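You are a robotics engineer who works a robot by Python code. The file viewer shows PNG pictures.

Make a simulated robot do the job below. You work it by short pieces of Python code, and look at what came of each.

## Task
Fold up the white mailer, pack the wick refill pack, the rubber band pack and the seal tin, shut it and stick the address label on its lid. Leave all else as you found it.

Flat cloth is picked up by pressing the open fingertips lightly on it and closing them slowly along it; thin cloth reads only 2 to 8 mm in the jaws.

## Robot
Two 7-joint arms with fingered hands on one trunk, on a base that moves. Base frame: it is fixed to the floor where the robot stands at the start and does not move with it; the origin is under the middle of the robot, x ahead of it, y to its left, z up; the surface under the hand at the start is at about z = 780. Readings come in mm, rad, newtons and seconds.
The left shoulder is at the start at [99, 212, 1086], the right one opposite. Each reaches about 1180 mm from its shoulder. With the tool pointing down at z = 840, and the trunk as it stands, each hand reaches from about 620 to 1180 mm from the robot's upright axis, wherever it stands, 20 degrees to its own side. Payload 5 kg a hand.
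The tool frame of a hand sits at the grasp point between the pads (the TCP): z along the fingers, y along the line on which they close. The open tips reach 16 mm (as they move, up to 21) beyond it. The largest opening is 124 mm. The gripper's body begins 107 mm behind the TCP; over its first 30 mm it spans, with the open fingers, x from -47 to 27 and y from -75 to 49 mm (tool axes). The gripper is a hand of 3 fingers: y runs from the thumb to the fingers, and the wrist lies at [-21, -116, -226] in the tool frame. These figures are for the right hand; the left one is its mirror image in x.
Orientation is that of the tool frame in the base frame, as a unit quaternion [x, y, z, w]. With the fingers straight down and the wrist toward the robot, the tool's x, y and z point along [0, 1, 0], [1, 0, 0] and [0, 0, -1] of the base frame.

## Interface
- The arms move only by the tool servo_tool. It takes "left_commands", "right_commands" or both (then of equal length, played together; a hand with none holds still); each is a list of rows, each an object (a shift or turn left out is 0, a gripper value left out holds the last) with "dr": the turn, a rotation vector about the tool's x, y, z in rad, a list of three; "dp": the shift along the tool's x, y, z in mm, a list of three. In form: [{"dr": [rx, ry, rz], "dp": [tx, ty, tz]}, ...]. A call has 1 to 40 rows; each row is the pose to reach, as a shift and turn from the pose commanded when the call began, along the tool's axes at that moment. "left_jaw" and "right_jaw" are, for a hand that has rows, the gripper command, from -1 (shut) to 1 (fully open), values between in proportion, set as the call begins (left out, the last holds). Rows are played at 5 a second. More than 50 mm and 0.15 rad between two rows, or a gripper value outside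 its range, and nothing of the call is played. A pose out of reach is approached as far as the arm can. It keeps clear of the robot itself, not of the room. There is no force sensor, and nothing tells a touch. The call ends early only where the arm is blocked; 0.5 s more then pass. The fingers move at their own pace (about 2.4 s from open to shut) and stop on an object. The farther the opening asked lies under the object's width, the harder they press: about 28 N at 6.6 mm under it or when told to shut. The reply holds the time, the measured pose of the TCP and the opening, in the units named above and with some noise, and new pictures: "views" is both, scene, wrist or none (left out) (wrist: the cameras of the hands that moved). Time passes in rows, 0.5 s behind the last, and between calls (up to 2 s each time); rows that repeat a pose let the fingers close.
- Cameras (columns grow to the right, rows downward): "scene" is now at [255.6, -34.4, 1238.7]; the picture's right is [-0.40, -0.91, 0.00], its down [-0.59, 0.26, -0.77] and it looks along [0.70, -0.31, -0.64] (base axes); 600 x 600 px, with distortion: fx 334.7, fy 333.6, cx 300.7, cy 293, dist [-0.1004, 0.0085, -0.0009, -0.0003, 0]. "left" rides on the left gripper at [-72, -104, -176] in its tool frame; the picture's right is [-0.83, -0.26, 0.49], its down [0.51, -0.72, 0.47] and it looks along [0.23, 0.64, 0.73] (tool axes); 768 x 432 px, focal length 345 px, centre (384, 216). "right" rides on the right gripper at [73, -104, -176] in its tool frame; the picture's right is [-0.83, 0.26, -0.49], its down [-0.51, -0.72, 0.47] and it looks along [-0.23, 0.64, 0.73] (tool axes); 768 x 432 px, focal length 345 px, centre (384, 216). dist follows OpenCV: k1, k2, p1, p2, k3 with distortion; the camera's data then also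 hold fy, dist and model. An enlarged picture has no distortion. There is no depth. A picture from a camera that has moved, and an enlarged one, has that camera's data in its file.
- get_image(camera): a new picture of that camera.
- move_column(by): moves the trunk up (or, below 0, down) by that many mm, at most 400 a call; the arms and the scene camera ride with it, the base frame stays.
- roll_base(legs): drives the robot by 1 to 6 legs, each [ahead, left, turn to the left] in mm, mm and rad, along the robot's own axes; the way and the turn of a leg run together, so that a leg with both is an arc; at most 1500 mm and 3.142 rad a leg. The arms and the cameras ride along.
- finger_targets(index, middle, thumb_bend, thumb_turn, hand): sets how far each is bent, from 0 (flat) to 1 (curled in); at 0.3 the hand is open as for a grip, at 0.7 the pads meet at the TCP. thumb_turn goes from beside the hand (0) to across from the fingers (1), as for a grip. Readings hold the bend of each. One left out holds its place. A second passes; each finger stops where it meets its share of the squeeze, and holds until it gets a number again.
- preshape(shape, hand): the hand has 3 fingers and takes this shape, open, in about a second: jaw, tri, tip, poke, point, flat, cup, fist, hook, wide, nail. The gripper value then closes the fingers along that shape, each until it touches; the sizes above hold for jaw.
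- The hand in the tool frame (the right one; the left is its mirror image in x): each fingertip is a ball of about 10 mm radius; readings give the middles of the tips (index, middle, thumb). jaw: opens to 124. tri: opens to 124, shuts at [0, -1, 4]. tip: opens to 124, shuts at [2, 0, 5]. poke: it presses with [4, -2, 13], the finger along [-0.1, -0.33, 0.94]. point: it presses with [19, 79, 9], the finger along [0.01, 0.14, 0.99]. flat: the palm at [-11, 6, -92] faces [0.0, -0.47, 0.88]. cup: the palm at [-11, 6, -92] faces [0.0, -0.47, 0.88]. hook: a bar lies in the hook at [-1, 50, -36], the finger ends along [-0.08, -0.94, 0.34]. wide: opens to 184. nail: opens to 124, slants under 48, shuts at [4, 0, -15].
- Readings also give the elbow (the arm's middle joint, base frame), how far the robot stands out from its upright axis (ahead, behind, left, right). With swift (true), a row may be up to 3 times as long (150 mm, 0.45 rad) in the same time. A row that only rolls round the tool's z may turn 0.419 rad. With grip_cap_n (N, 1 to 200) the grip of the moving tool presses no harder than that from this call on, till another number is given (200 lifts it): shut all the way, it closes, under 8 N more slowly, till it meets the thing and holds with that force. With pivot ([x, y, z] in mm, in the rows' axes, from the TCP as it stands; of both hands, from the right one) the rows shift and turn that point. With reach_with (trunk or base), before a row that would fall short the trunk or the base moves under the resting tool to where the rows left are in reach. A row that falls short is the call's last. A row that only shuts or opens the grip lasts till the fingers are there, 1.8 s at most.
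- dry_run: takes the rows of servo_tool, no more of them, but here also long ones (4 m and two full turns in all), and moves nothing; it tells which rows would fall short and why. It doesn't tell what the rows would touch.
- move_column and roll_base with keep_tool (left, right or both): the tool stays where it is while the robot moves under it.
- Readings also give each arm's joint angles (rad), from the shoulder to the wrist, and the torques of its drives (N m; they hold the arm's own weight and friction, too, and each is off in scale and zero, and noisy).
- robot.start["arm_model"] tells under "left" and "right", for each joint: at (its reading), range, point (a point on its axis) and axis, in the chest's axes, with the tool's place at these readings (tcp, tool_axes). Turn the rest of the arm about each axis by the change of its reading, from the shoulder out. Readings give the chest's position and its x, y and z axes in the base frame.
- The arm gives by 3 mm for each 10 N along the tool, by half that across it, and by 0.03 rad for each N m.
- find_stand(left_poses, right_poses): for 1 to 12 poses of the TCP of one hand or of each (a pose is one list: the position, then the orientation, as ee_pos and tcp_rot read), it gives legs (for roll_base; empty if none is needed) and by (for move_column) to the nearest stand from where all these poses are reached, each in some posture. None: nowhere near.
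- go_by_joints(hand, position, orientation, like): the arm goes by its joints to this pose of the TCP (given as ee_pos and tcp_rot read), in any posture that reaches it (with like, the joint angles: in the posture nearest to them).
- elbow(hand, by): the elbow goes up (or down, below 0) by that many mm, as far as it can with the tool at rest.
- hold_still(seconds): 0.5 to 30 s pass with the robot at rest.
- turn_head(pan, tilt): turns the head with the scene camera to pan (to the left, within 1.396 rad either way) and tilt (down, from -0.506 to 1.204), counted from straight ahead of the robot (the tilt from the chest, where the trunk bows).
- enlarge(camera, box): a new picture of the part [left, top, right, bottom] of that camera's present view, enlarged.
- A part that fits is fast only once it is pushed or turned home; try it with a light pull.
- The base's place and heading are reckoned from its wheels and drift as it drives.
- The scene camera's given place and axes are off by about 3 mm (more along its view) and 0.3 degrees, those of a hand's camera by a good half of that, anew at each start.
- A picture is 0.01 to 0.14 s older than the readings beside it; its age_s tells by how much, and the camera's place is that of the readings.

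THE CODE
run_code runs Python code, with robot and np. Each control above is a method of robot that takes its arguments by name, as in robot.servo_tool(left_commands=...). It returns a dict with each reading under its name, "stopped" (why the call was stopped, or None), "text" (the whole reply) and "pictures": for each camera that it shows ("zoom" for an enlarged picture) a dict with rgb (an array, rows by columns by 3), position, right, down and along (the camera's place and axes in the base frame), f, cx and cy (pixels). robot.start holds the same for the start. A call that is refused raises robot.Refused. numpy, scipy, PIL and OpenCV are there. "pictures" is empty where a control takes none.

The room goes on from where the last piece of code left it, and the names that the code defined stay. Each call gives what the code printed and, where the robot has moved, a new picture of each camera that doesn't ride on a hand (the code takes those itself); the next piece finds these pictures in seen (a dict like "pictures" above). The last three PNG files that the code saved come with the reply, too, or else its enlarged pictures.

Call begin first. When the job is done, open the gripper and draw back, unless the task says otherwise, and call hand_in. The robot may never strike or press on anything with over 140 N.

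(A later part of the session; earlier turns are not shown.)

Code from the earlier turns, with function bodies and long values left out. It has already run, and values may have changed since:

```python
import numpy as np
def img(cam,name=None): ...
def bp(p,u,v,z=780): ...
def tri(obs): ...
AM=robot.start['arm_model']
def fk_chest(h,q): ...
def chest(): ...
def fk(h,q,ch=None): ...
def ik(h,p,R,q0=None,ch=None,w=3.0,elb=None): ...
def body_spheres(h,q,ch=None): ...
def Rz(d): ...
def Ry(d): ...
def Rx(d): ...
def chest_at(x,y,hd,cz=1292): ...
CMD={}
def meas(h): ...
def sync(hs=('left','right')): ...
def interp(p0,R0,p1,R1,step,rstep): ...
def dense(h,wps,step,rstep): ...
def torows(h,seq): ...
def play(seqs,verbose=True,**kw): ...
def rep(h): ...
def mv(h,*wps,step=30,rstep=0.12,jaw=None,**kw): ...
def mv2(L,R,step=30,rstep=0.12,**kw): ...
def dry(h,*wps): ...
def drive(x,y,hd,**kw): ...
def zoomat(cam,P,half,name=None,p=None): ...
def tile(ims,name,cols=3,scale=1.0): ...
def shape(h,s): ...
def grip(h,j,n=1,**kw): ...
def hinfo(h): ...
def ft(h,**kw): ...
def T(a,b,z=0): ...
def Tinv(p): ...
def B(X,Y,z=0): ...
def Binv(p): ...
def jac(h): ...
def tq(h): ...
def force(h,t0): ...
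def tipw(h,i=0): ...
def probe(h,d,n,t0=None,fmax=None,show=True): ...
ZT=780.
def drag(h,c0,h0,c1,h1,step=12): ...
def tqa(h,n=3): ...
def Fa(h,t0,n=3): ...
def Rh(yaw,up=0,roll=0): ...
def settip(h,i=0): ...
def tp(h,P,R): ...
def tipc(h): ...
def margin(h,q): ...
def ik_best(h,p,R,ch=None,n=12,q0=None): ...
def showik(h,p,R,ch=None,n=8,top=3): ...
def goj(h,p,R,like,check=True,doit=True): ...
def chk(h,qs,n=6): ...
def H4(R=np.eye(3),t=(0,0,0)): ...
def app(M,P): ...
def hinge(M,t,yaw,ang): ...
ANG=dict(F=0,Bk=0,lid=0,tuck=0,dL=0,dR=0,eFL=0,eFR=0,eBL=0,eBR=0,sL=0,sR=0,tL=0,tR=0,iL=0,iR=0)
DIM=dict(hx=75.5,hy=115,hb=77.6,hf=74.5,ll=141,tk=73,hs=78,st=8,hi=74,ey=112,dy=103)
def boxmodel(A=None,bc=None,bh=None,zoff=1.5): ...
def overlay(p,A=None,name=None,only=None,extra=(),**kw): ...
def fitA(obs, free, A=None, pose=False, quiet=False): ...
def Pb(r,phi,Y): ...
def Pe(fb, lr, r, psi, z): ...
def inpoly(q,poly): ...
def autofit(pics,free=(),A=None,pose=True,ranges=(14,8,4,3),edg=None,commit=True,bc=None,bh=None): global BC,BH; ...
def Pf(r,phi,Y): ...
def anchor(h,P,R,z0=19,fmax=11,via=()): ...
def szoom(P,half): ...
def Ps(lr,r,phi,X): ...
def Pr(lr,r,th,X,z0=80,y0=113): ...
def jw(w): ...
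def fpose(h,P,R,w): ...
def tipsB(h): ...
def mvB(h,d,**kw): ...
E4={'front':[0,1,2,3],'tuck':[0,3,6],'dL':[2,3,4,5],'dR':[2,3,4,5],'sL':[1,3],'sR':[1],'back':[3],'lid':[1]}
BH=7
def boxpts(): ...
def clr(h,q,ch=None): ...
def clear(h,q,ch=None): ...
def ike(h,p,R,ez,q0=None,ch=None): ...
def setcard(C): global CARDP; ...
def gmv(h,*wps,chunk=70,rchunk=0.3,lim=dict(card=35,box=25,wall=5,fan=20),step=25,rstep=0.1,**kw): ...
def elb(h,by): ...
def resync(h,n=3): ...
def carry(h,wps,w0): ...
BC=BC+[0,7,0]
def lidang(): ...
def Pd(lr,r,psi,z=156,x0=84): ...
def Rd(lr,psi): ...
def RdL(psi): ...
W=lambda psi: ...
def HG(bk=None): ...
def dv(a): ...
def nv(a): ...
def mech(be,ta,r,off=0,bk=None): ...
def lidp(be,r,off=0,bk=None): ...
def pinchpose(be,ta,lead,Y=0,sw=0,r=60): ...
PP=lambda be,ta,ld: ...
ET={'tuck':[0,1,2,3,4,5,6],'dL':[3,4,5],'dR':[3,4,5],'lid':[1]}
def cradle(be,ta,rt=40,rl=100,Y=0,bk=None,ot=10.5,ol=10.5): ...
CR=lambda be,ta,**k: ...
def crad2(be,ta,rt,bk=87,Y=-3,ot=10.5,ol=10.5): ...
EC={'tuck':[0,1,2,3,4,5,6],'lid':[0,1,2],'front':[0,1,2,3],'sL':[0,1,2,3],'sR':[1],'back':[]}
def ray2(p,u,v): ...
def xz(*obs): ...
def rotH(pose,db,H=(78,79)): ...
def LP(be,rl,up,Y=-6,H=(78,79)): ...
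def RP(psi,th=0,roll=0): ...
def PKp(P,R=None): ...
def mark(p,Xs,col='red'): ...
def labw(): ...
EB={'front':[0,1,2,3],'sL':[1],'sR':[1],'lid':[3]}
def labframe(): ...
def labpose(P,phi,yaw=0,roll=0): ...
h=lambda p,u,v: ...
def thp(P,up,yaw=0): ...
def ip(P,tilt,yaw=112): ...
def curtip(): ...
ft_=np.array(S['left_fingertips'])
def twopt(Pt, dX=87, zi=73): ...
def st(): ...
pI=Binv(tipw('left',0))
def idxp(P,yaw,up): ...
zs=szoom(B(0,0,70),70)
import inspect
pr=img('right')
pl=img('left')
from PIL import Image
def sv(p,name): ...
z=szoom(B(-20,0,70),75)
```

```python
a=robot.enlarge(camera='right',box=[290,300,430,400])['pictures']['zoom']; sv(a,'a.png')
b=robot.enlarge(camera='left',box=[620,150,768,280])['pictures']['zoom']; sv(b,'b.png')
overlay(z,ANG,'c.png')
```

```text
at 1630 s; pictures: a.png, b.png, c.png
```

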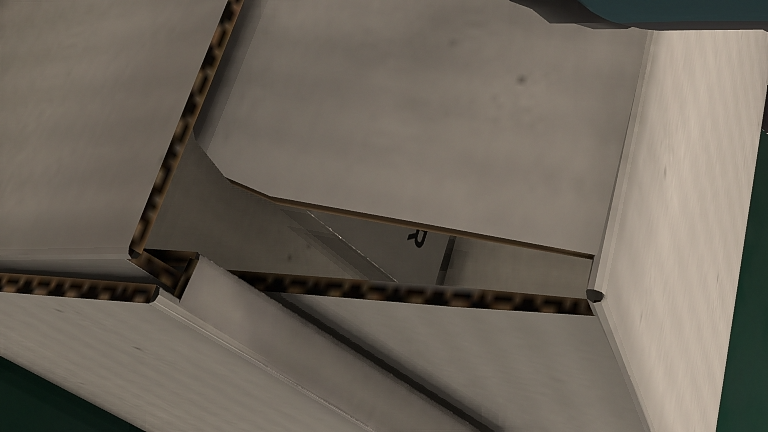

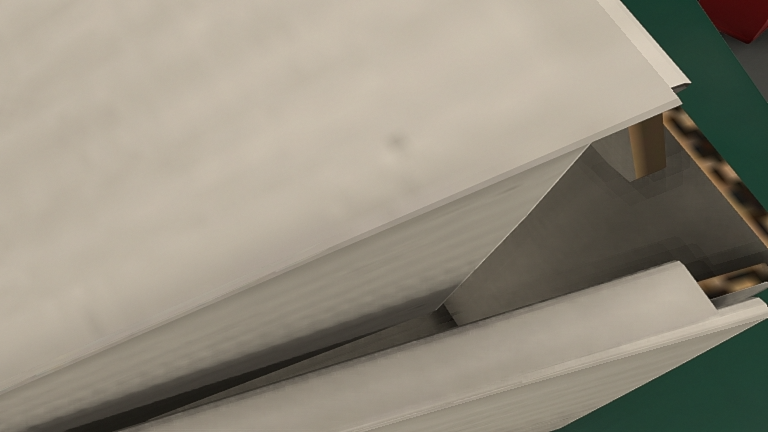

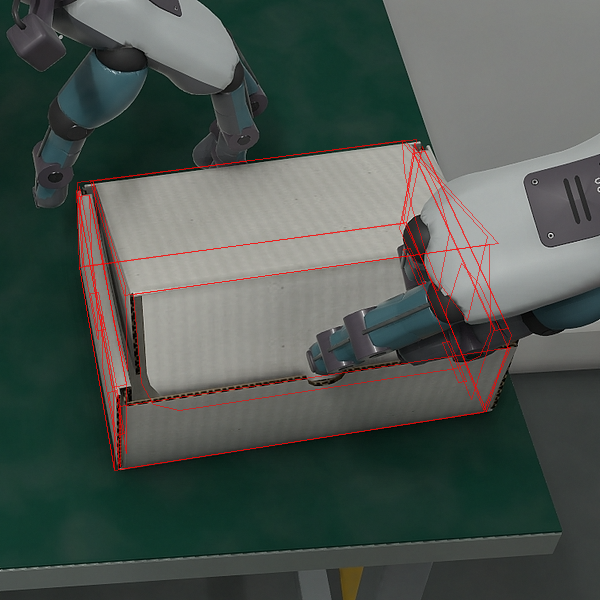

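```python
print(tipsB('left').round(0), tipsB('right').round(0))
t0R=tqa('right'); t0L=tqa('left')
st()
mv('right',ip(B(-88,5,108),25,92),verbose=False); st()
mv('right',ip(B(-82,5,105),25,92),verbose=False); st()
mv('right',ip(B(-78,5,105),25,92),verbose=False); st()
mv('right',ip(B(-74,5,106),25,92),verbose=False); st()
z=szoom(B(-20,0,70),75); sv(z,'z.png')
sv(img('right'),'r.png')
```

```text
[[ 94.  19.  55.]
 [116.  22.  54.]
 [ 83. 133.  76.]] [[ -92.    6.  119.]
 [ -93.  -80.  197.]
 [-111.  -35.  149.]]
[-93.7   5.5 120.3] [-0.   0.2  0.2] [[93.0, 20.0, 56.0], [83.0, 133.0, 76.0]] [ 0.1  0.2 -0. ]
[-85.8   4.2 111.2] [ 1.5  1.5 -1.2] [[95.0, 18.0, 53.0], [85.0, 134.0, 75.0]] [ 0.1 -0.1  0.1]
[-77.9   3.5 107.3] [ 0.9  0.8 -1.5] [[95.0, 18.0, 54.0], [84.0, 134.0, 75.0]] [-0.3  0.   0.4]
[-75.4   4.  105.5] [ 1.7  1.3 -2.7] [[93.0, 18.0, 55.0], [83.0, 133.0, 77.0]] [ 0.   0.3 -0. ]
[-73.    1.2 107.1] [ 0.3  1.8 -2.2] [[94.0, 19.0, 56.0], [83.0, 133.0, 77.0]] [0.1 0.1 0.1]
at 1636 s; pictures: scene, z.png, r.png
```

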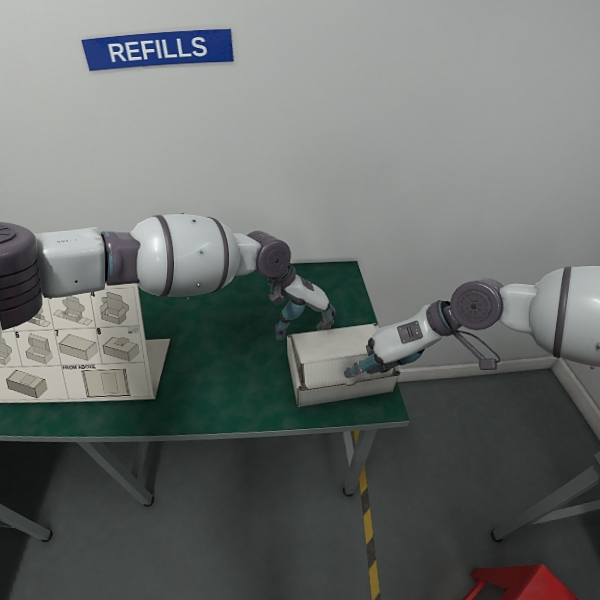

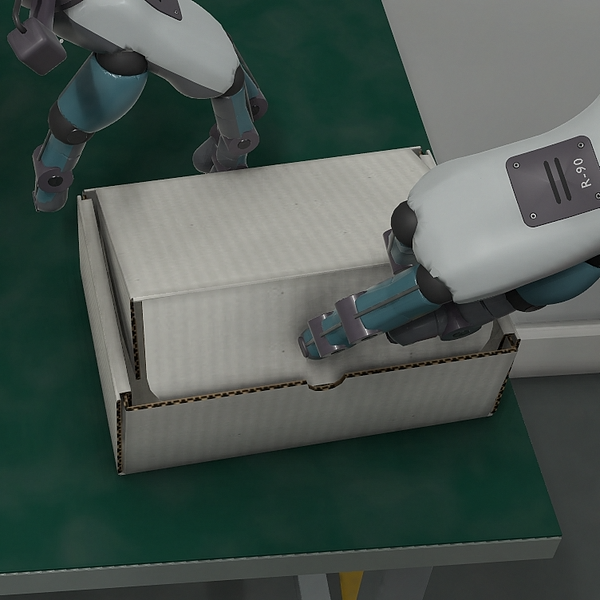

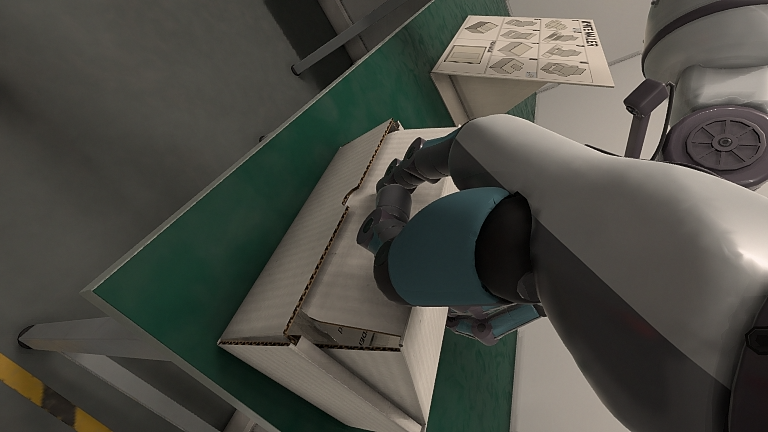

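```python
a=robot.enlarge(camera='right',box=[280,290,420,370])['pictures']['zoom']; sv(a,'a.png')
ims=[]
for k in range(4):
    mvB('right',[3,0,2.7],verbose=False); st()
    z=szoom(B(-20,0,70),75); ims.append(Image.fromarray(z['rgb']))
tile(ims,'t.png',2,0.8)
sv(img('right'),'r.png')
```

```text
[-70.5   4.1 110.2] [-1.1  1.5 -1. ] [[96.0, 19.0, 56.0], [84.0, 133.0, 77.0]] [0.8 0.6 0.9]
[-68.6   3.3 112.4] [-1.   2.1 -3.4] [[97.0, 18.0, 55.0], [84.0, 133.0, 76.0]] [1.9 0.8 0.9]
[-65.1   3.  114.9] [-1.   3.6 -5.4] [[95.0, 17.0, 54.0], [84.0, 133.0, 76.0]] [2.2 0.6 0.4]
[-62.6   2.5 117.4] [-1.3  2.6 -3.8] [[95.0, 19.0, 54.0], [84.0, 133.0, 76.0]] [ 3.1 -0.2 -0.2]
at 1639 s; pictures: scene, a.png, t.png, r.png
```

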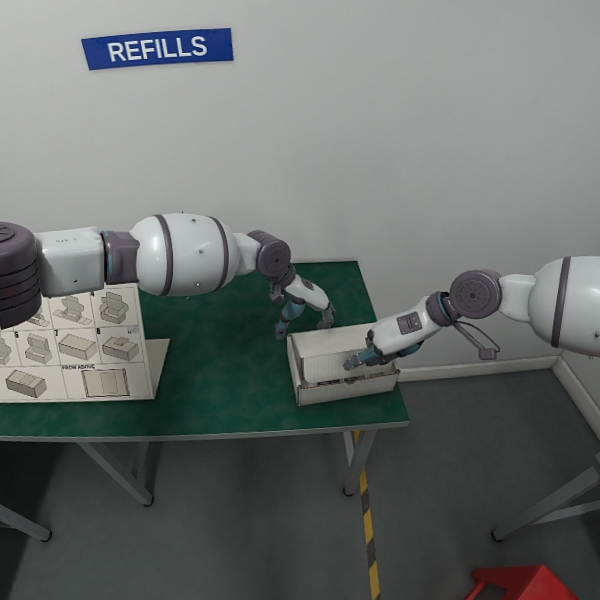

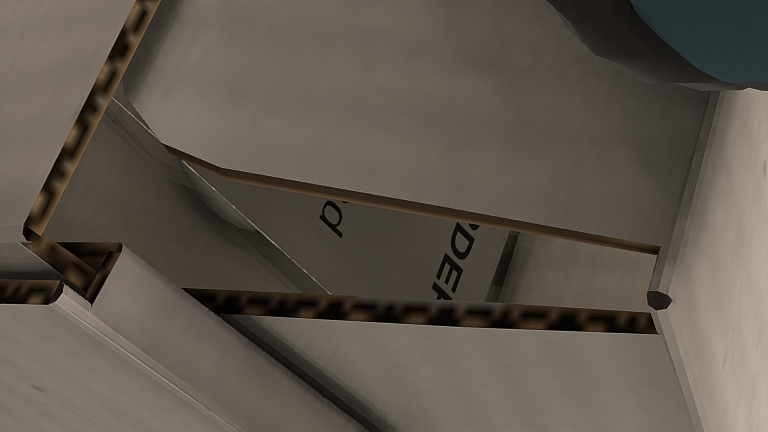

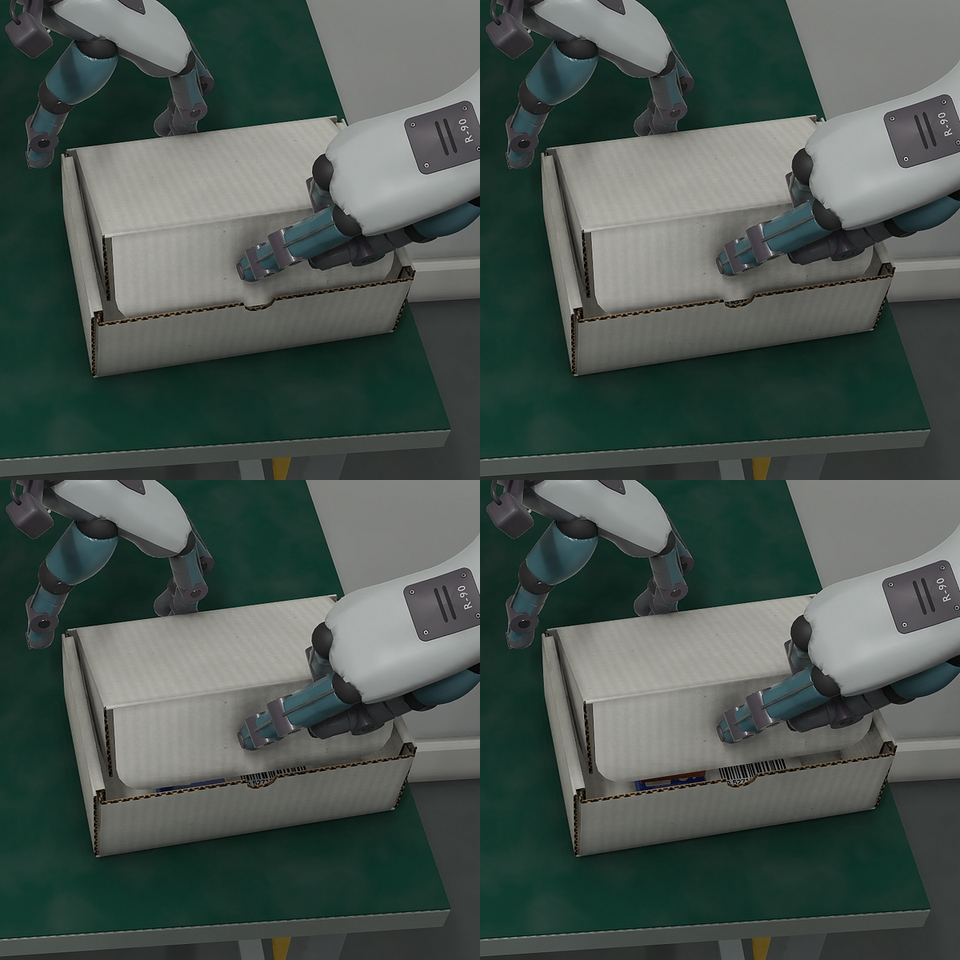

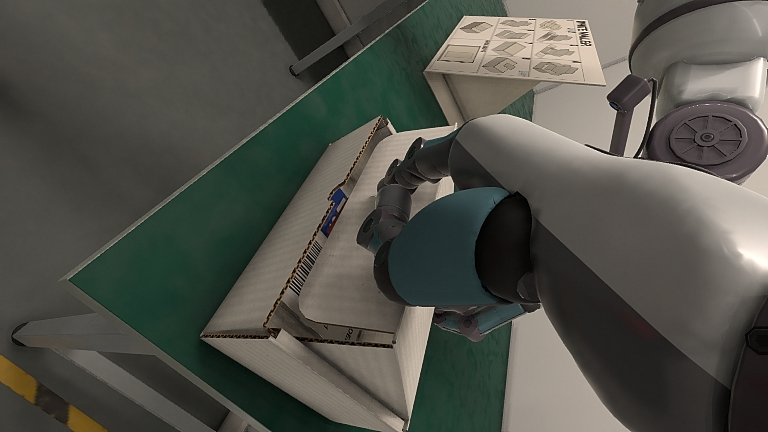

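```python
ims=[]
for k in range(4):
    mvB('right',[2.5,0,5],verbose=False); st()
    z=szoom(B(-20,0,70),75); ims.append(Image.fromarray(z['rgb']))
tile(ims,'t.png',2,0.8)
sv(img('right'),'r.png'); sv(img('left'),'l.png')
```

```text
[-60.    2.  123.7] [-1.7  2.1 -2.2] [[96.0, 19.0, 56.0], [84.0, 133.0, 76.0]] [2.7 1.  1.2]
[-57.2   1.6 127.9] [-1.7  1.6 -4.6] [[96.0, 18.0, 55.0], [84.0, 133.0, 76.0]] [ 3.4  0.3 -0. ]
[-55.2   2.5 132.8] [-2.2  2.7 -2.2] [[96.0, 18.0, 55.0], [84.0, 133.0, 76.0]] [ 3.2  0.3 -0.5]
[-52.    3.2 137.2] [-2.8  0.9 -2.4] [[95.0, 16.0, 55.0], [83.0, 132.0, 77.0]] [ 3.3 -0.3  0.7]
at 1641 s; pictures: scene, t.png, r.png, l.png
```

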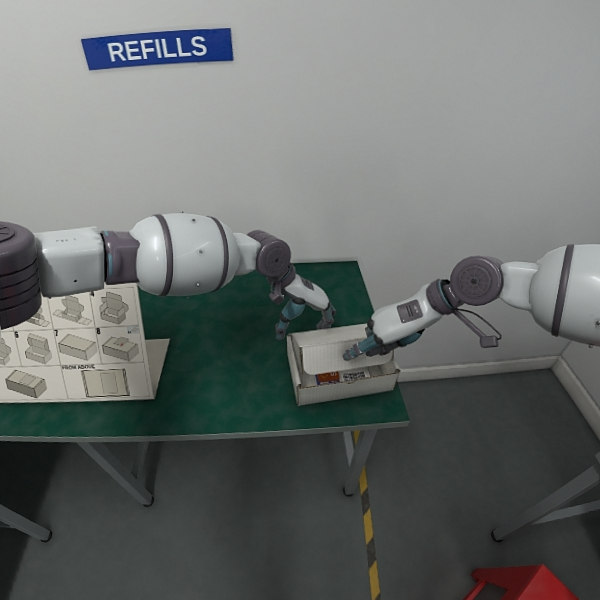

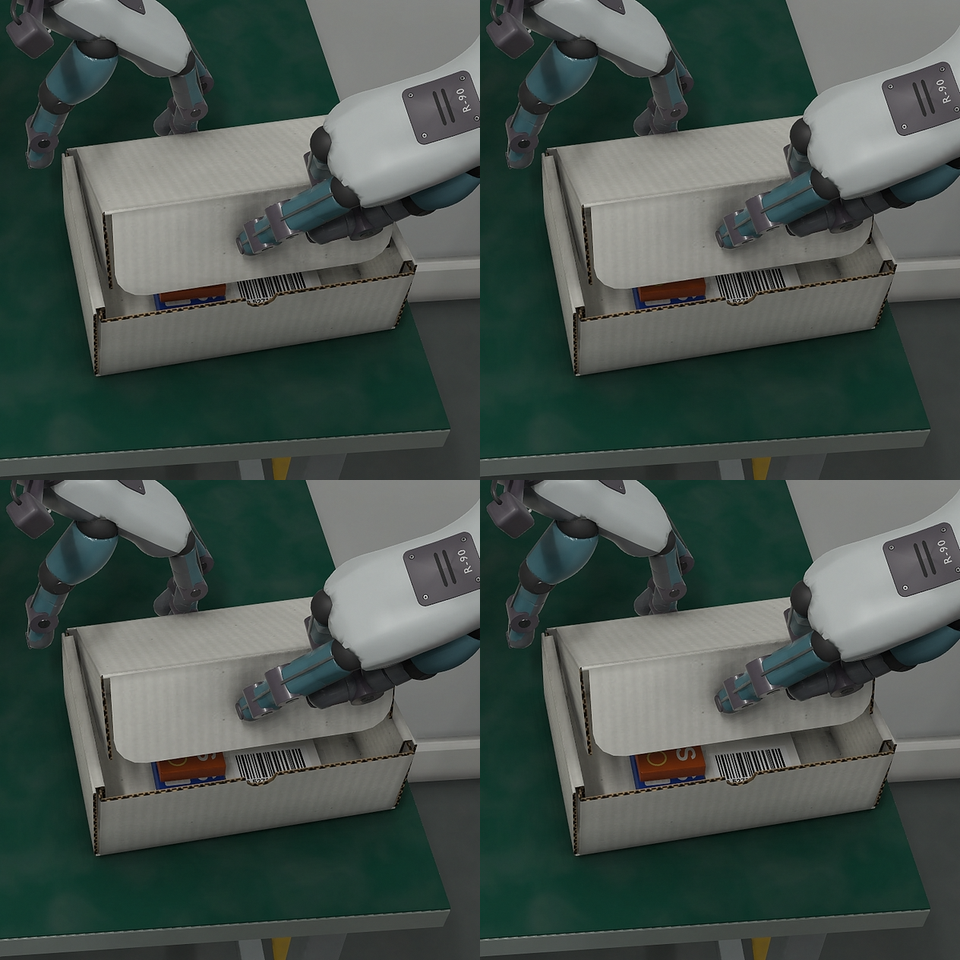

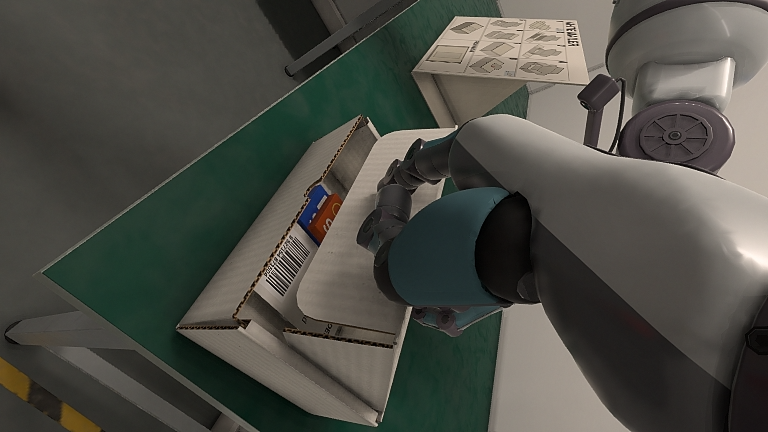

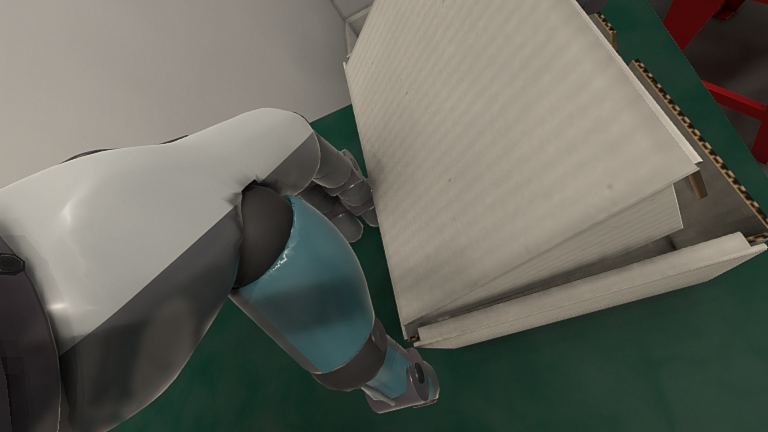

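```python
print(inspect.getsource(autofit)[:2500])
print(E4,ET,EC,EB)
ANG['lid']=62; ANG['tuck']=100
z=szoom(B(-20,0,90),110); overlay(z,ANG,'c.png')
overlay(img('left'),ANG,'l.png')
```

```text
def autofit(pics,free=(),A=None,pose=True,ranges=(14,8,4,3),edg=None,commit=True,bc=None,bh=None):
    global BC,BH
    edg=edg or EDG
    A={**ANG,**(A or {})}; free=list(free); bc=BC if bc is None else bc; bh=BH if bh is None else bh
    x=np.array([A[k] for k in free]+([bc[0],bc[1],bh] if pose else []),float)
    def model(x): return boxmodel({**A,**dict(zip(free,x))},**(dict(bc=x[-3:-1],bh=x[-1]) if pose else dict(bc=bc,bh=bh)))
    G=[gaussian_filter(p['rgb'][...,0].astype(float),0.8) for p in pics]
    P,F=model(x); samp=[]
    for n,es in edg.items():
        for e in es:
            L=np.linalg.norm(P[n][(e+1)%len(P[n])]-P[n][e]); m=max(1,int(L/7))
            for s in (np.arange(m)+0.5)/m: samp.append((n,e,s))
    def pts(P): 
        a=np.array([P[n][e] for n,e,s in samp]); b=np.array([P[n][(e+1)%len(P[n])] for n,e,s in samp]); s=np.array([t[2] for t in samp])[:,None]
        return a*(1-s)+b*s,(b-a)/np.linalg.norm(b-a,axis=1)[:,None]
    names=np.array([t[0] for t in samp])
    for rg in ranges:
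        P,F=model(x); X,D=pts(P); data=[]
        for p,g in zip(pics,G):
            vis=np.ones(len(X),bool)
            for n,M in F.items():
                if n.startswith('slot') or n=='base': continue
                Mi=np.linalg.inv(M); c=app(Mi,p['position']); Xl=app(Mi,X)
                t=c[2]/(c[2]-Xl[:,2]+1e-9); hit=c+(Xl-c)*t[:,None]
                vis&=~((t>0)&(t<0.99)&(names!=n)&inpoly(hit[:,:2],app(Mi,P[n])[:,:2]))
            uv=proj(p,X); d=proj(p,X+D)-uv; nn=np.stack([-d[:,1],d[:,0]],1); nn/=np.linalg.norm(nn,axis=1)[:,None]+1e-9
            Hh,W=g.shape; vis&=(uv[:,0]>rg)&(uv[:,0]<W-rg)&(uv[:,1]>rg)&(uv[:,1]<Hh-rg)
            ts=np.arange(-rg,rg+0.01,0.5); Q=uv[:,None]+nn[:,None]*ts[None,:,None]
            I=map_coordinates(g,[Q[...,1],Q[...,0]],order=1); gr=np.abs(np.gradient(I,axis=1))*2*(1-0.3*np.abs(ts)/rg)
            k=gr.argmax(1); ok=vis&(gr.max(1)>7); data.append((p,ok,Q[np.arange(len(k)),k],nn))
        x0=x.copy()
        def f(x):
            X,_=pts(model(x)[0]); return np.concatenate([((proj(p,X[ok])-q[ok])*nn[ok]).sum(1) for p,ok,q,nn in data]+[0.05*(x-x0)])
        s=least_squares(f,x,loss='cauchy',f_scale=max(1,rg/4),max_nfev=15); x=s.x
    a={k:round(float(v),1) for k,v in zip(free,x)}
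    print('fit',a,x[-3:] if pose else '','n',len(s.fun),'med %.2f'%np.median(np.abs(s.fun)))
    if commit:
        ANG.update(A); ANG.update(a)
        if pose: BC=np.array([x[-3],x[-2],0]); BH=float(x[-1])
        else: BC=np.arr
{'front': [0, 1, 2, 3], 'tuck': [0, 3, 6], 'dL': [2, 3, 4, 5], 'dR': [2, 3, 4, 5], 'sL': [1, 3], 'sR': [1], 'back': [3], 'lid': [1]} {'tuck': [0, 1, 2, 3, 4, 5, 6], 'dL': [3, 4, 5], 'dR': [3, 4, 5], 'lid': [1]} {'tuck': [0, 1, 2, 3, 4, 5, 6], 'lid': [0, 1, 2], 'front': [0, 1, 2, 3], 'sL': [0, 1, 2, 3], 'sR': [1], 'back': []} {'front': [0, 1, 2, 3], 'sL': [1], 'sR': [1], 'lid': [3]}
at 1641 s; pictures: c.png, l.png
```

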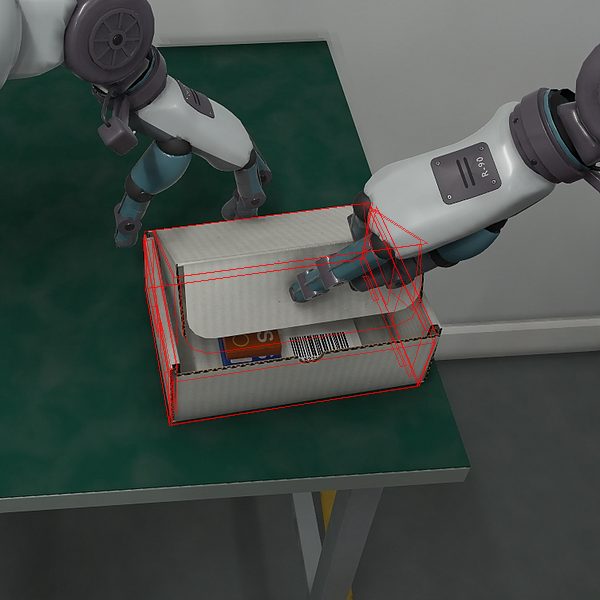

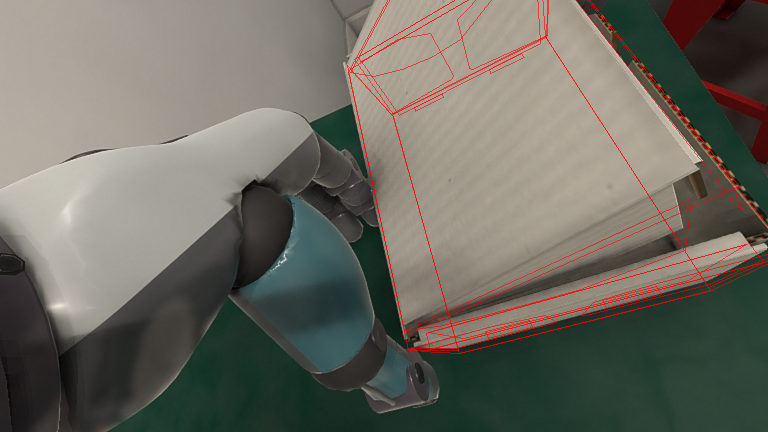

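```python
z=szoom(B(-20,0,90),90)
autofit([z],free=['lid','tuck'],A={'lid':62,'tuck':105},edg=EC,ranges=(10,6,4,3))
overlay(z,ANG,'c.png',only=['lid','tuck','front','s','d'])
print(ANG,BC,BH,curtip())
```

```text
fit {'lid': 63.9, 'tuck': 104.0} [ 636.7 -713.7   13.8] n 185 med 0.73
{'F': 86.1, 'Bk': 85, 'lid': 63.9, 'tuck': 104.0, 'dL': 90, 'dR': 90, 'eFL': 90, 'eFR': 90, 'eBL': 90, 'eBR': 90, 'sL': 90, 'sR': 90, 'tL': 90, 'tR': 90, 'iL': 90, 'iR': 90} [ 636.7 -713.7    0. ] 13.809386884967624 [-55.5   6.4 136.8]
at 1641 s; pictures: c.png
```

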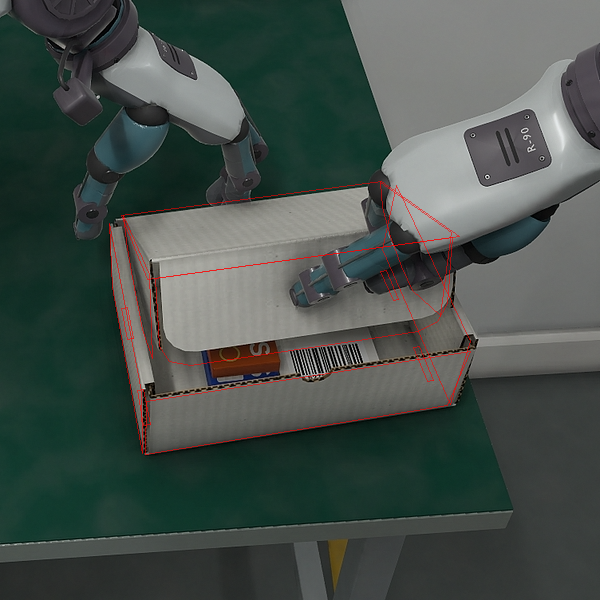

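```python
autofit([z],free=['lid','tuck','Bk'],A={'lid':57,'tuck':104,'Bk':86},edg=EC,ranges=(8,5,3))
overlay(z,ANG,'c.png',only=['lid','tuck','front','s','d'])
def arcR(db,dr=0,rot=0):
    p,R=CMD['right']; t=curtip(); H=np.array([81,79]); v=np.array([t[0],t[2]])-H
    r=np.linalg.norm(v); a=np.arctan2(v[1],-v[0])+np.radians(db)
    n=H+(r+dr)*np.array([-np.cos(a),np.sin(a)])
    R2=Rz(BH)@Ry(-rot)@Rz(-BH)@R
    mv('right',tp('right',B(n[0],t[1],n[1]),R2),verbose=False); print('r %.0f a %.0f'%(r+dr,np.degrees(a)),end=' '); st()
for k in range(4): arcR(3,-0.3,2)
z=szoom(B(-20,0,90),90); sv(z,'z.png')
sv(img('right'),'r.png')
```

```text
fit {'lid': 33.2, 'tuck': 115.7, 'Bk': 103.0} [ 636.8 -714.    13.9] n 217 med 0.48
r 148 a 26 [-51.5   6.2 145.8] [-2.8  1.4 -3.1] [[91.0, 19.0, 56.0], [80.0, 133.0, 77.0]] [ 3.4 -0.2 -0.2]
r 148 a 29 [-48.5   6.3 151.3] [-1.   2.4 -4.1] [[90.0, 21.0, 55.0], [80.0, 134.0, 75.0]] [ 2.2  1.2 -0.3]
r 147 a 32 [-41.8   5.8 159.2] [-1.9  1.4 -1.7] [[91.0, 19.0, 55.0], [80.0, 134.0, 77.0]] [2.7 0.4 0.3]
r 147 a 35 [-38.6   5.9 166.2] [-2.4  3.1 -1.6] [[92.0, 20.0, 55.0], [80.0, 134.0, 77.0]] [3.  0.3 0.4]
at 1644 s; pictures: scene, c.png, z.png, r.png
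```

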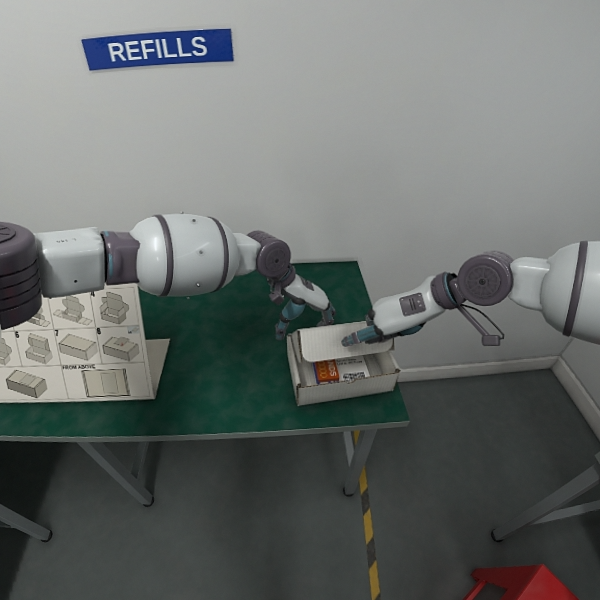

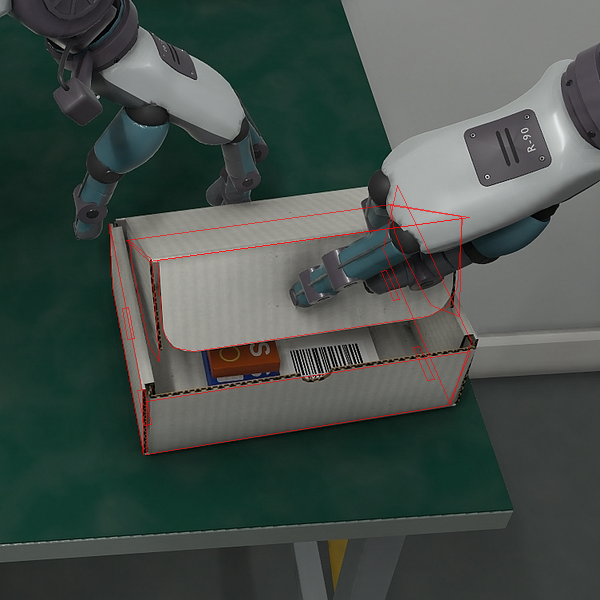

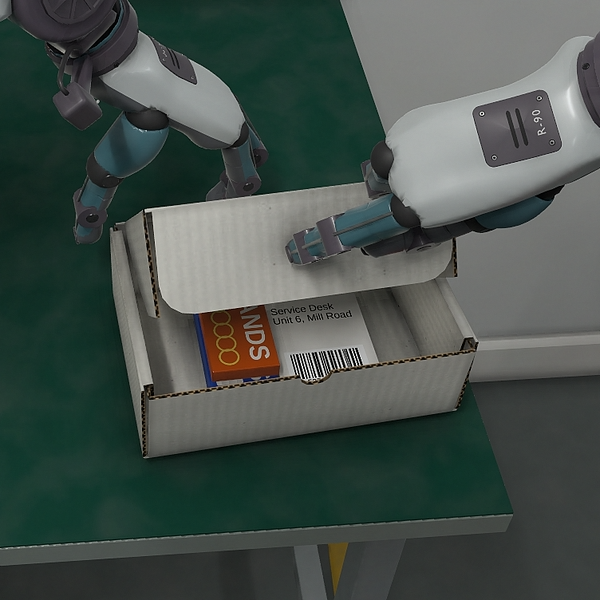

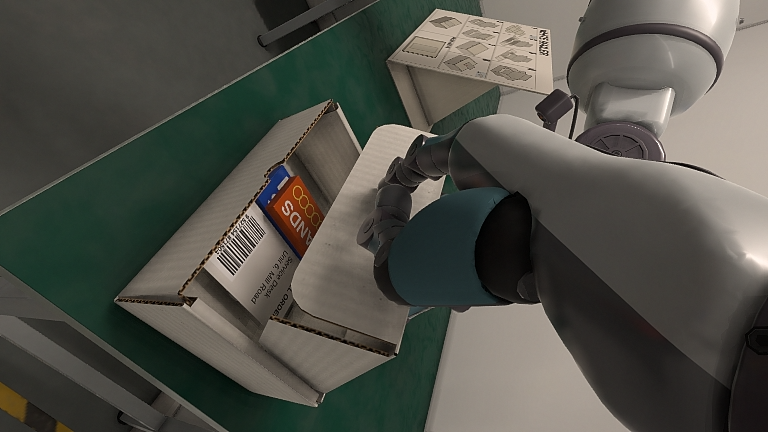

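```python
ANG['Bk']=86; ANG['lid']=46; ANG['tuck']=110
za=szoom(B(-10,-20,40),45); sv(za,'a.png')
zb=robot.enlarge(camera='right',box=[150,160,380,340])['pictures']['zoom']; sv(zb,'b.png')
print(za['rgb'].shape,zb['rgb'].shape)
```

```text
(600, 600, 3) (432, 768, 3)
at 1644 s; pictures: a.png, b.png
```

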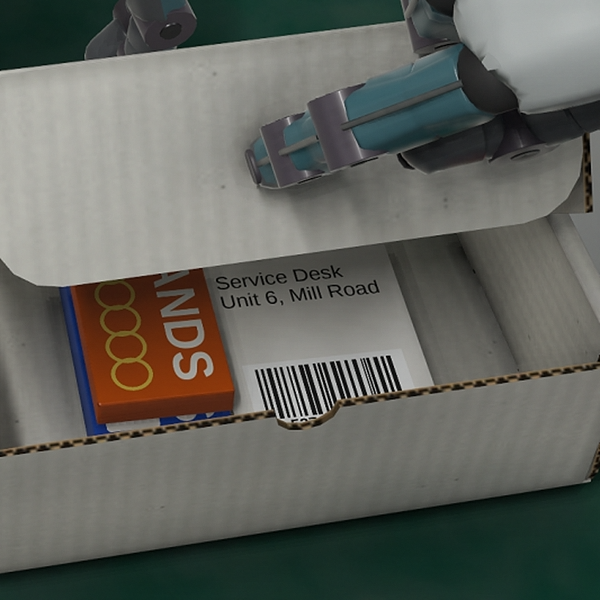

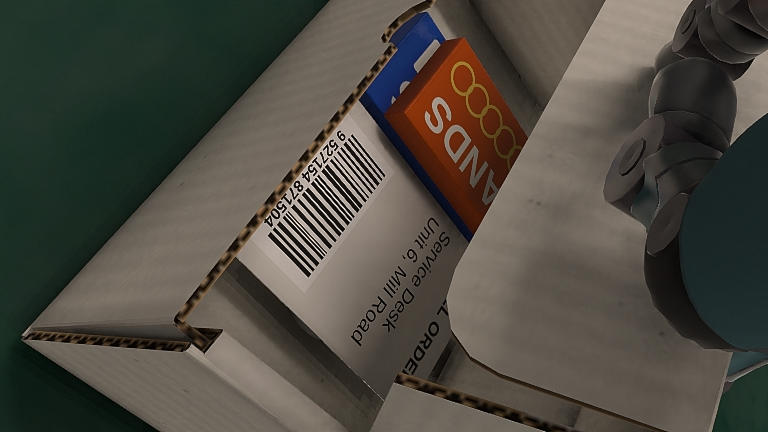

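```python
for n,a,b in [('S',(222,284),(444,238)),('d',(375,289),(358,335)),('barL',(256,370),(384,175)),('barR',(392,355),(308,277)),('U',(226,302),(432,223)),('bandFR',(233,390),(403,113)),('bandFL',(96,405),(463,38))]:
    r=tri([(za,*a),(zb,*b)]); X=r[0] if isinstance(r,tuple) else r
    print(n,Binv(X).round(1),r[1] if isinstance(r,tuple) else '')
```

```text
S [21.2 -4.2 18. ] [1. 1.]
d [  8.3 -61.3  19.3] [1.4 1.4]
barL [-20.9  -5.9  19.8] [0.6 0.6]
barR [-23.1 -57.8  20. ] [0.9 0.9]
U [12.2 -3.4 18.1] [0.6 0.6]
bandFR [-38.6   8.9  35.9] [0.4 0.4]
bandFL [-36.1  58.7  35.7] [0.3 0.3]
at 1644 s; pictures: none, as the robot has not moved
```

```python
pL,RL=CMD['left']; tipL=pL+RL@ft_[0]; print(Binv(tipL))
def leanL(a): 
    R=Rz(BH)@Ry(a)@Rz(-BH)@RL; return (tipL-R@ft_[0],R)
for a in [12,25,32]:
    q,e=ik('left',*leanL(a),w=1); print(a,q.round(2),round(e,1),clear('left',q))
```

```text
[91.7 22.5 55. ]
12 [ 1.7  0.4 -1.7  1.2  1.9 -1.  -0.5] 0.0 card 119 fore, box 36 fing, fan 750 fing, wall 279 fore, table 96 fing
25 [ 1.7  0.3 -1.6  0.9  2.1 -1.2 -0.7] 0.0 card 108 fore, box 43 fing, fan 761 fing, wall 225 fore, table 88 fing
32 [ 1.6  0.2 -1.6  0.8  2.1 -1.4 -0.7] 0.0 card 112 fore, box 47 fing, fan 767 fing, wall 198 fore, table 82 fing
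at 1644 s; pictures: none, as the robot has not moved
```

```python
print(AM['left']['range'])
mv('left',leanL(13),leanL(26),rstep=0.05,verbose=False)
print(tipsB('left').round(0)); t0L=tqa('left')
ims=[]
for k in range(6):
    arcR(3,-0.2,-1.5)
    if k in(2,5): ims.append(Image.fromarray(szoom(B(0,0,110),110)['rgb']))
tile(ims,'t.png',2,0.9)
sv(img('right'),'r.png'); sv(img('left'),'l.png')
```

```text
[[-1.15192, 2.96706], [-0.40143, 2.56563], [-2.56563, 2.56563], [0.03491, 2.51327], [-2.86234, 2.86234], [-2.00713, 2.00713], [-3.00197, 3.00197]]
[[ 92.  19.  55.]
 [112.  23.  46.]
 [ 92. 134.  79.]]
r 147 a 38 [-33.2   4.6 172.5] [ 0.3  2.8 -3.4] [[91.0, 21.0, 55.0], [91.0, 136.0, 79.0]] [-0.  -0.1 -0.7]
r 147 a 41 [-29.1   4.6 176.4] [-2.2  1.7 -0.9] [[91.0, 20.0, 54.0], [91.0, 136.0, 79.0]] [ 0.9  0.1 -0.3]
r 146 a 44 [-22.2   4.8 184.2] [-0.2  1.5 -3.4] [[90.0, 21.0, 56.0], [91.0, 136.0, 79.0]] [ 0.1  0.1 -1.2]
r 146 a 47 [-17.8   6.7 188.5] [-0.9  2.4 -3.3] [[93.0, 19.0, 54.0], [92.0, 134.0, 78.0]] [0.6 0.3 1.1]
r 146 a 50 [-12.1   5.  192.7] [ 0.   2.3 -4.8] [[92.0, 19.0, 53.0], [91.0, 134.0, 78.0]] [-0.6  0.3 -0.6]
r 146 a 53 [ -6.3   4.2 197.4] [ 0.7  2.6 -6.3] [[91.0, 19.0, 55.0], [91.0, 134.0, 78.0]] [-0.1 -0.3  0.3]
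at 1652 s; pictures: scene, t.png, r.png, l.png
```

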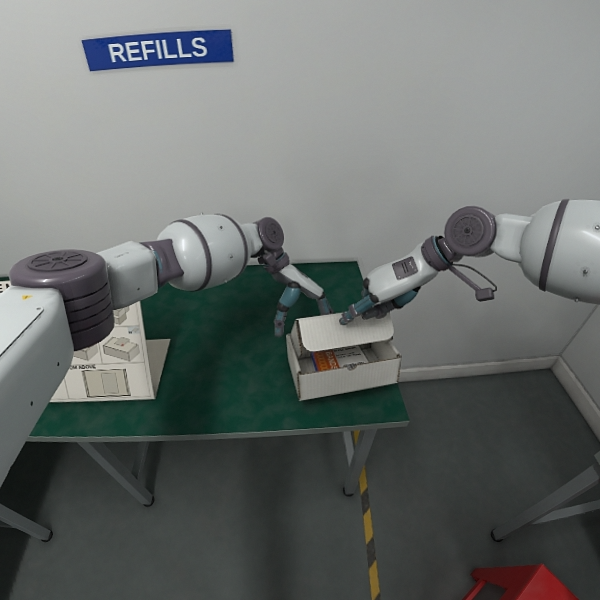

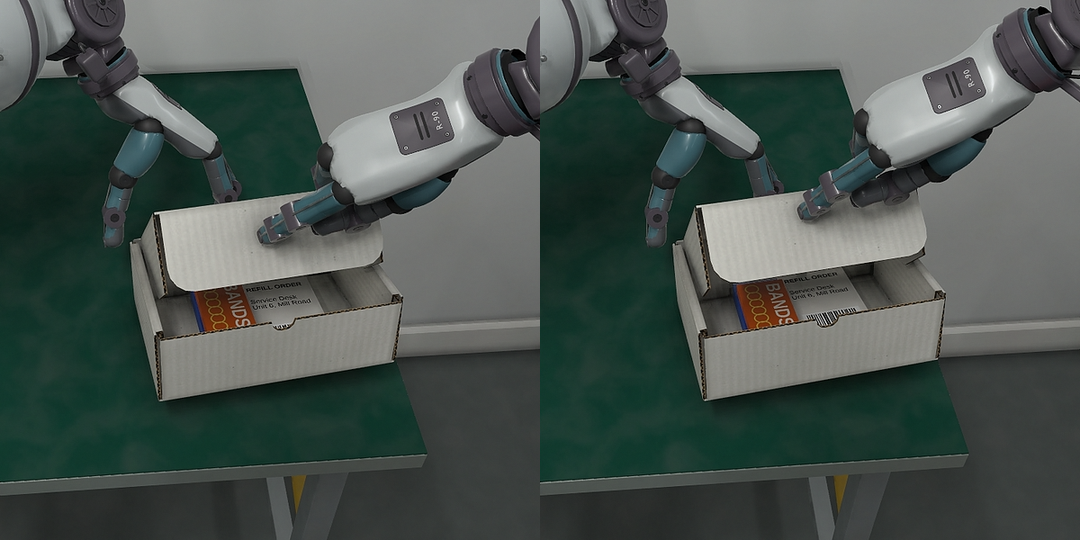

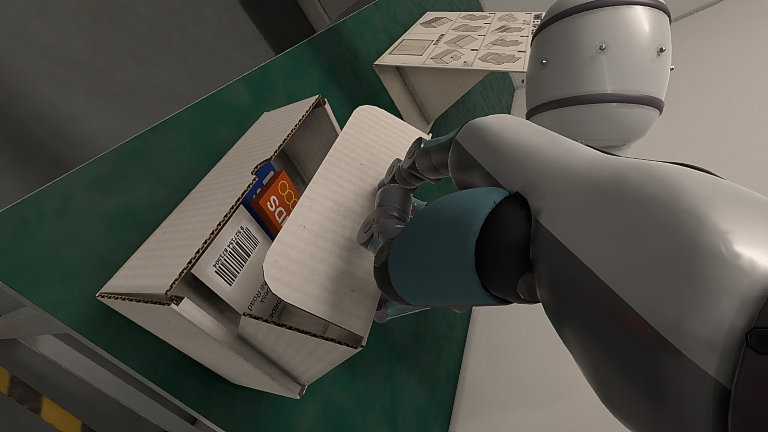

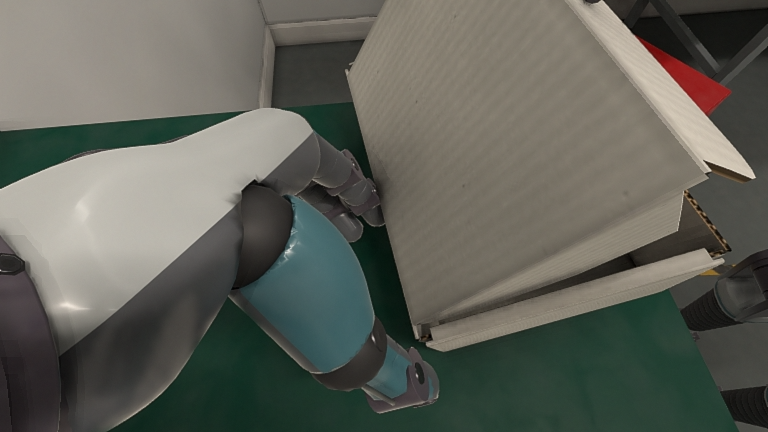

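```python
for k in range(4): arcR(-3,0.7,0)
for k in range(3): arcR(-0.5,7,0)
z=szoom(B(0,0,100),100); sv(z,'z.png')
sv(img('right'),'r.png'); sv(img('left'),'l.png')
```

```text
r 146 a 50 [-12.8   3.4 194.9] [ 0.2  2.6 -4.7] [[91.0, 20.0, 57.0], [90.0, 135.0, 79.0]] [-0.4 -0.1 -0.9]
r 147 a 47 [-20.3   4.3 188.9] [-0.2  2.3 -4.6] [[91.0, 20.0, 56.0], [91.0, 135.0, 79.0]] [-0.8 -0.2  0.5]
r 148 a 44 [-24.9   3.2 183.9] [ 0.7  2.  -4.7] [[90.0, 21.0, 55.0], [91.0, 135.0, 79.0]] [-1.3 -0.2  0.2]
r 149 a 41 [-31.2   5.7 177.2] [ 0.3  1.3 -3.1] [[90.0, 21.0, 55.0], [91.0, 135.0, 79.0]] [-1.4 -0.2  0.5]
r 156 a 40 [-35.    4.9 180.9] [ 2.2  2.7 -6.6] [[90.0, 21.0, 55.0], [91.0, 135.0, 79.0]] [-2.8 -0.4 -0. ]
r 163 a 40 [-42.    3.9 184.2] [ 1.2  1.5 -4.1] [[90.0, 21.0, 56.0], [91.0, 135.0, 79.0]] [-2.4  0.1  0.9]
r 170 a 39 [-48.2   3.7 187.6] [ 0.8  0.8 -2.6] [[90.0, 21.0, 56.0], [91.0, 135.0, 79.0]] [-1.9 -0.   1.1]
at 1657 s; pictures: scene, z.png, r.png, l.png
```

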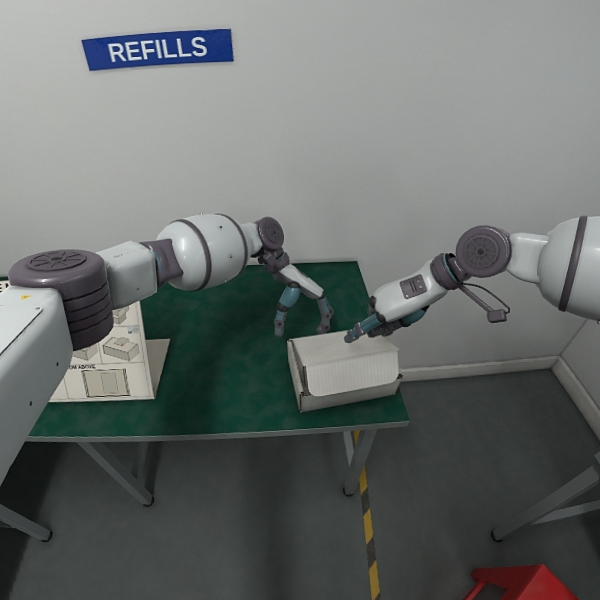

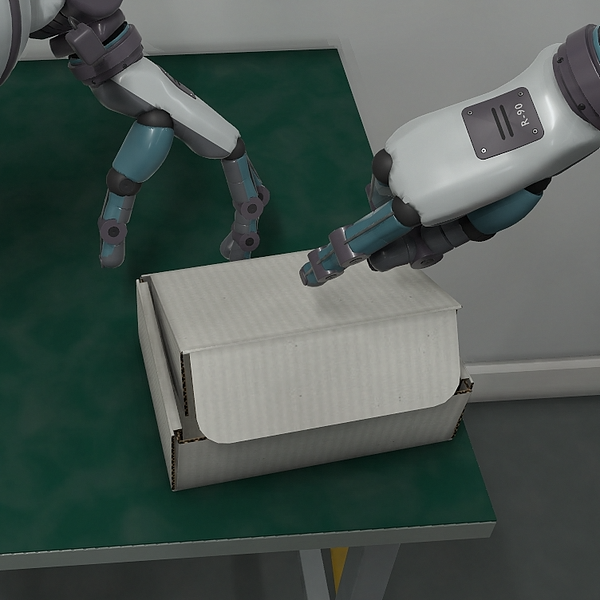

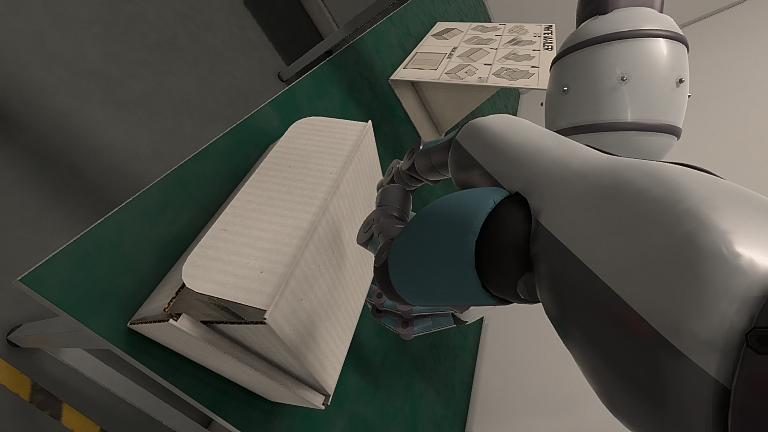

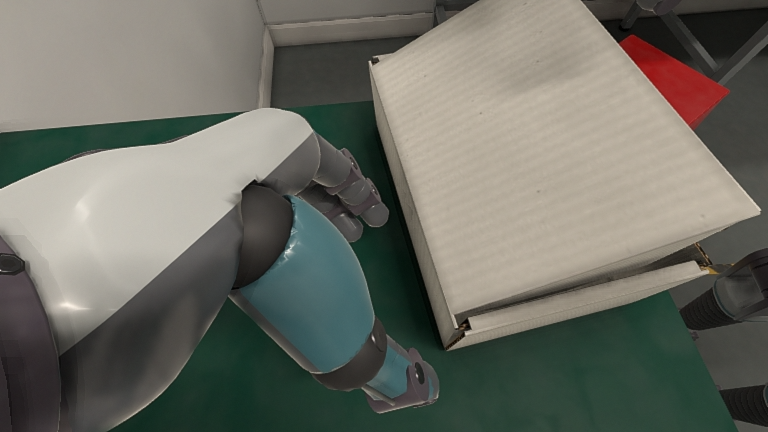

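```python
def corners(p,pts,z=0): return [xz(p,u,v,ZT+z) for u,v in pts]
a=bp(z,173,489,ZT+1); b=bp(z,453,439,ZT+1); print(a,b,np.linalg.norm(a-b),np.degrees(np.arctan2(*(a-b)[[1,0]]))-90)
c=bp(z,495,522,ZT); d=bp(z,340,50,ZT); e=bp(z,0,557,ZT); print('table',c,d,e)
```

```text
[ 521.7 -628.2  781. ] [ 580.6 -852.2  781. ] 231.5764055522843 14.728060458702203
table [ 511.9 -873.6  780. ] [1117.2 -794.1  780. ] [ 459.9 -504.6  780. ]
at 1657 s; pictures: none, as the robot has not moved
```

```python
EBODY={'front':[0,1,2,3],'sL':[0,1,2,3],'sR':[1]}
mid=(a+b)/2; bh0=14.7; bc0=mid+Rz(bh0)@np.array([77,0,0])
pr=img('right'); pl=img('left')
autofit([z],free=['lid','tuck'],A={'lid':68,'tuck':76,'Bk':86,'F':86},edg={'front':[3,2],'sL':[0,1,2,3],'tuck':[0,1,2,3,4,5,6,7],'lid':[3]},ranges=(8,5,3),bc=bc0,bh=bh0)
overlay(z,ANG,'c.png',only=['lid','tuck','front','s','d']); overlay(pr,ANG,'r.png',only=['lid','tuck','front','s','d'])
TC2=np.array([511.9,-873.6,780]); th=np.degrees(np.arctan2(d[1]-c[1],d[0]-c[0])); print(th)
for X,Y in [(-77,-116),(77,-116),(-77,116)]: print((Rz(-7.8)@(B(X,Y)-TC2)).round(0))
```

```text
fit {'lid': 66.3, 'tuck': 77.3} [ 622.  -718.4   15.3] n 173 med 0.43
7.487763884569082
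[69. 14.  0.]
[222.  34.   0.]
[ 39. 244.   0.]
at 1657 s; pictures: c.png, r.png
```

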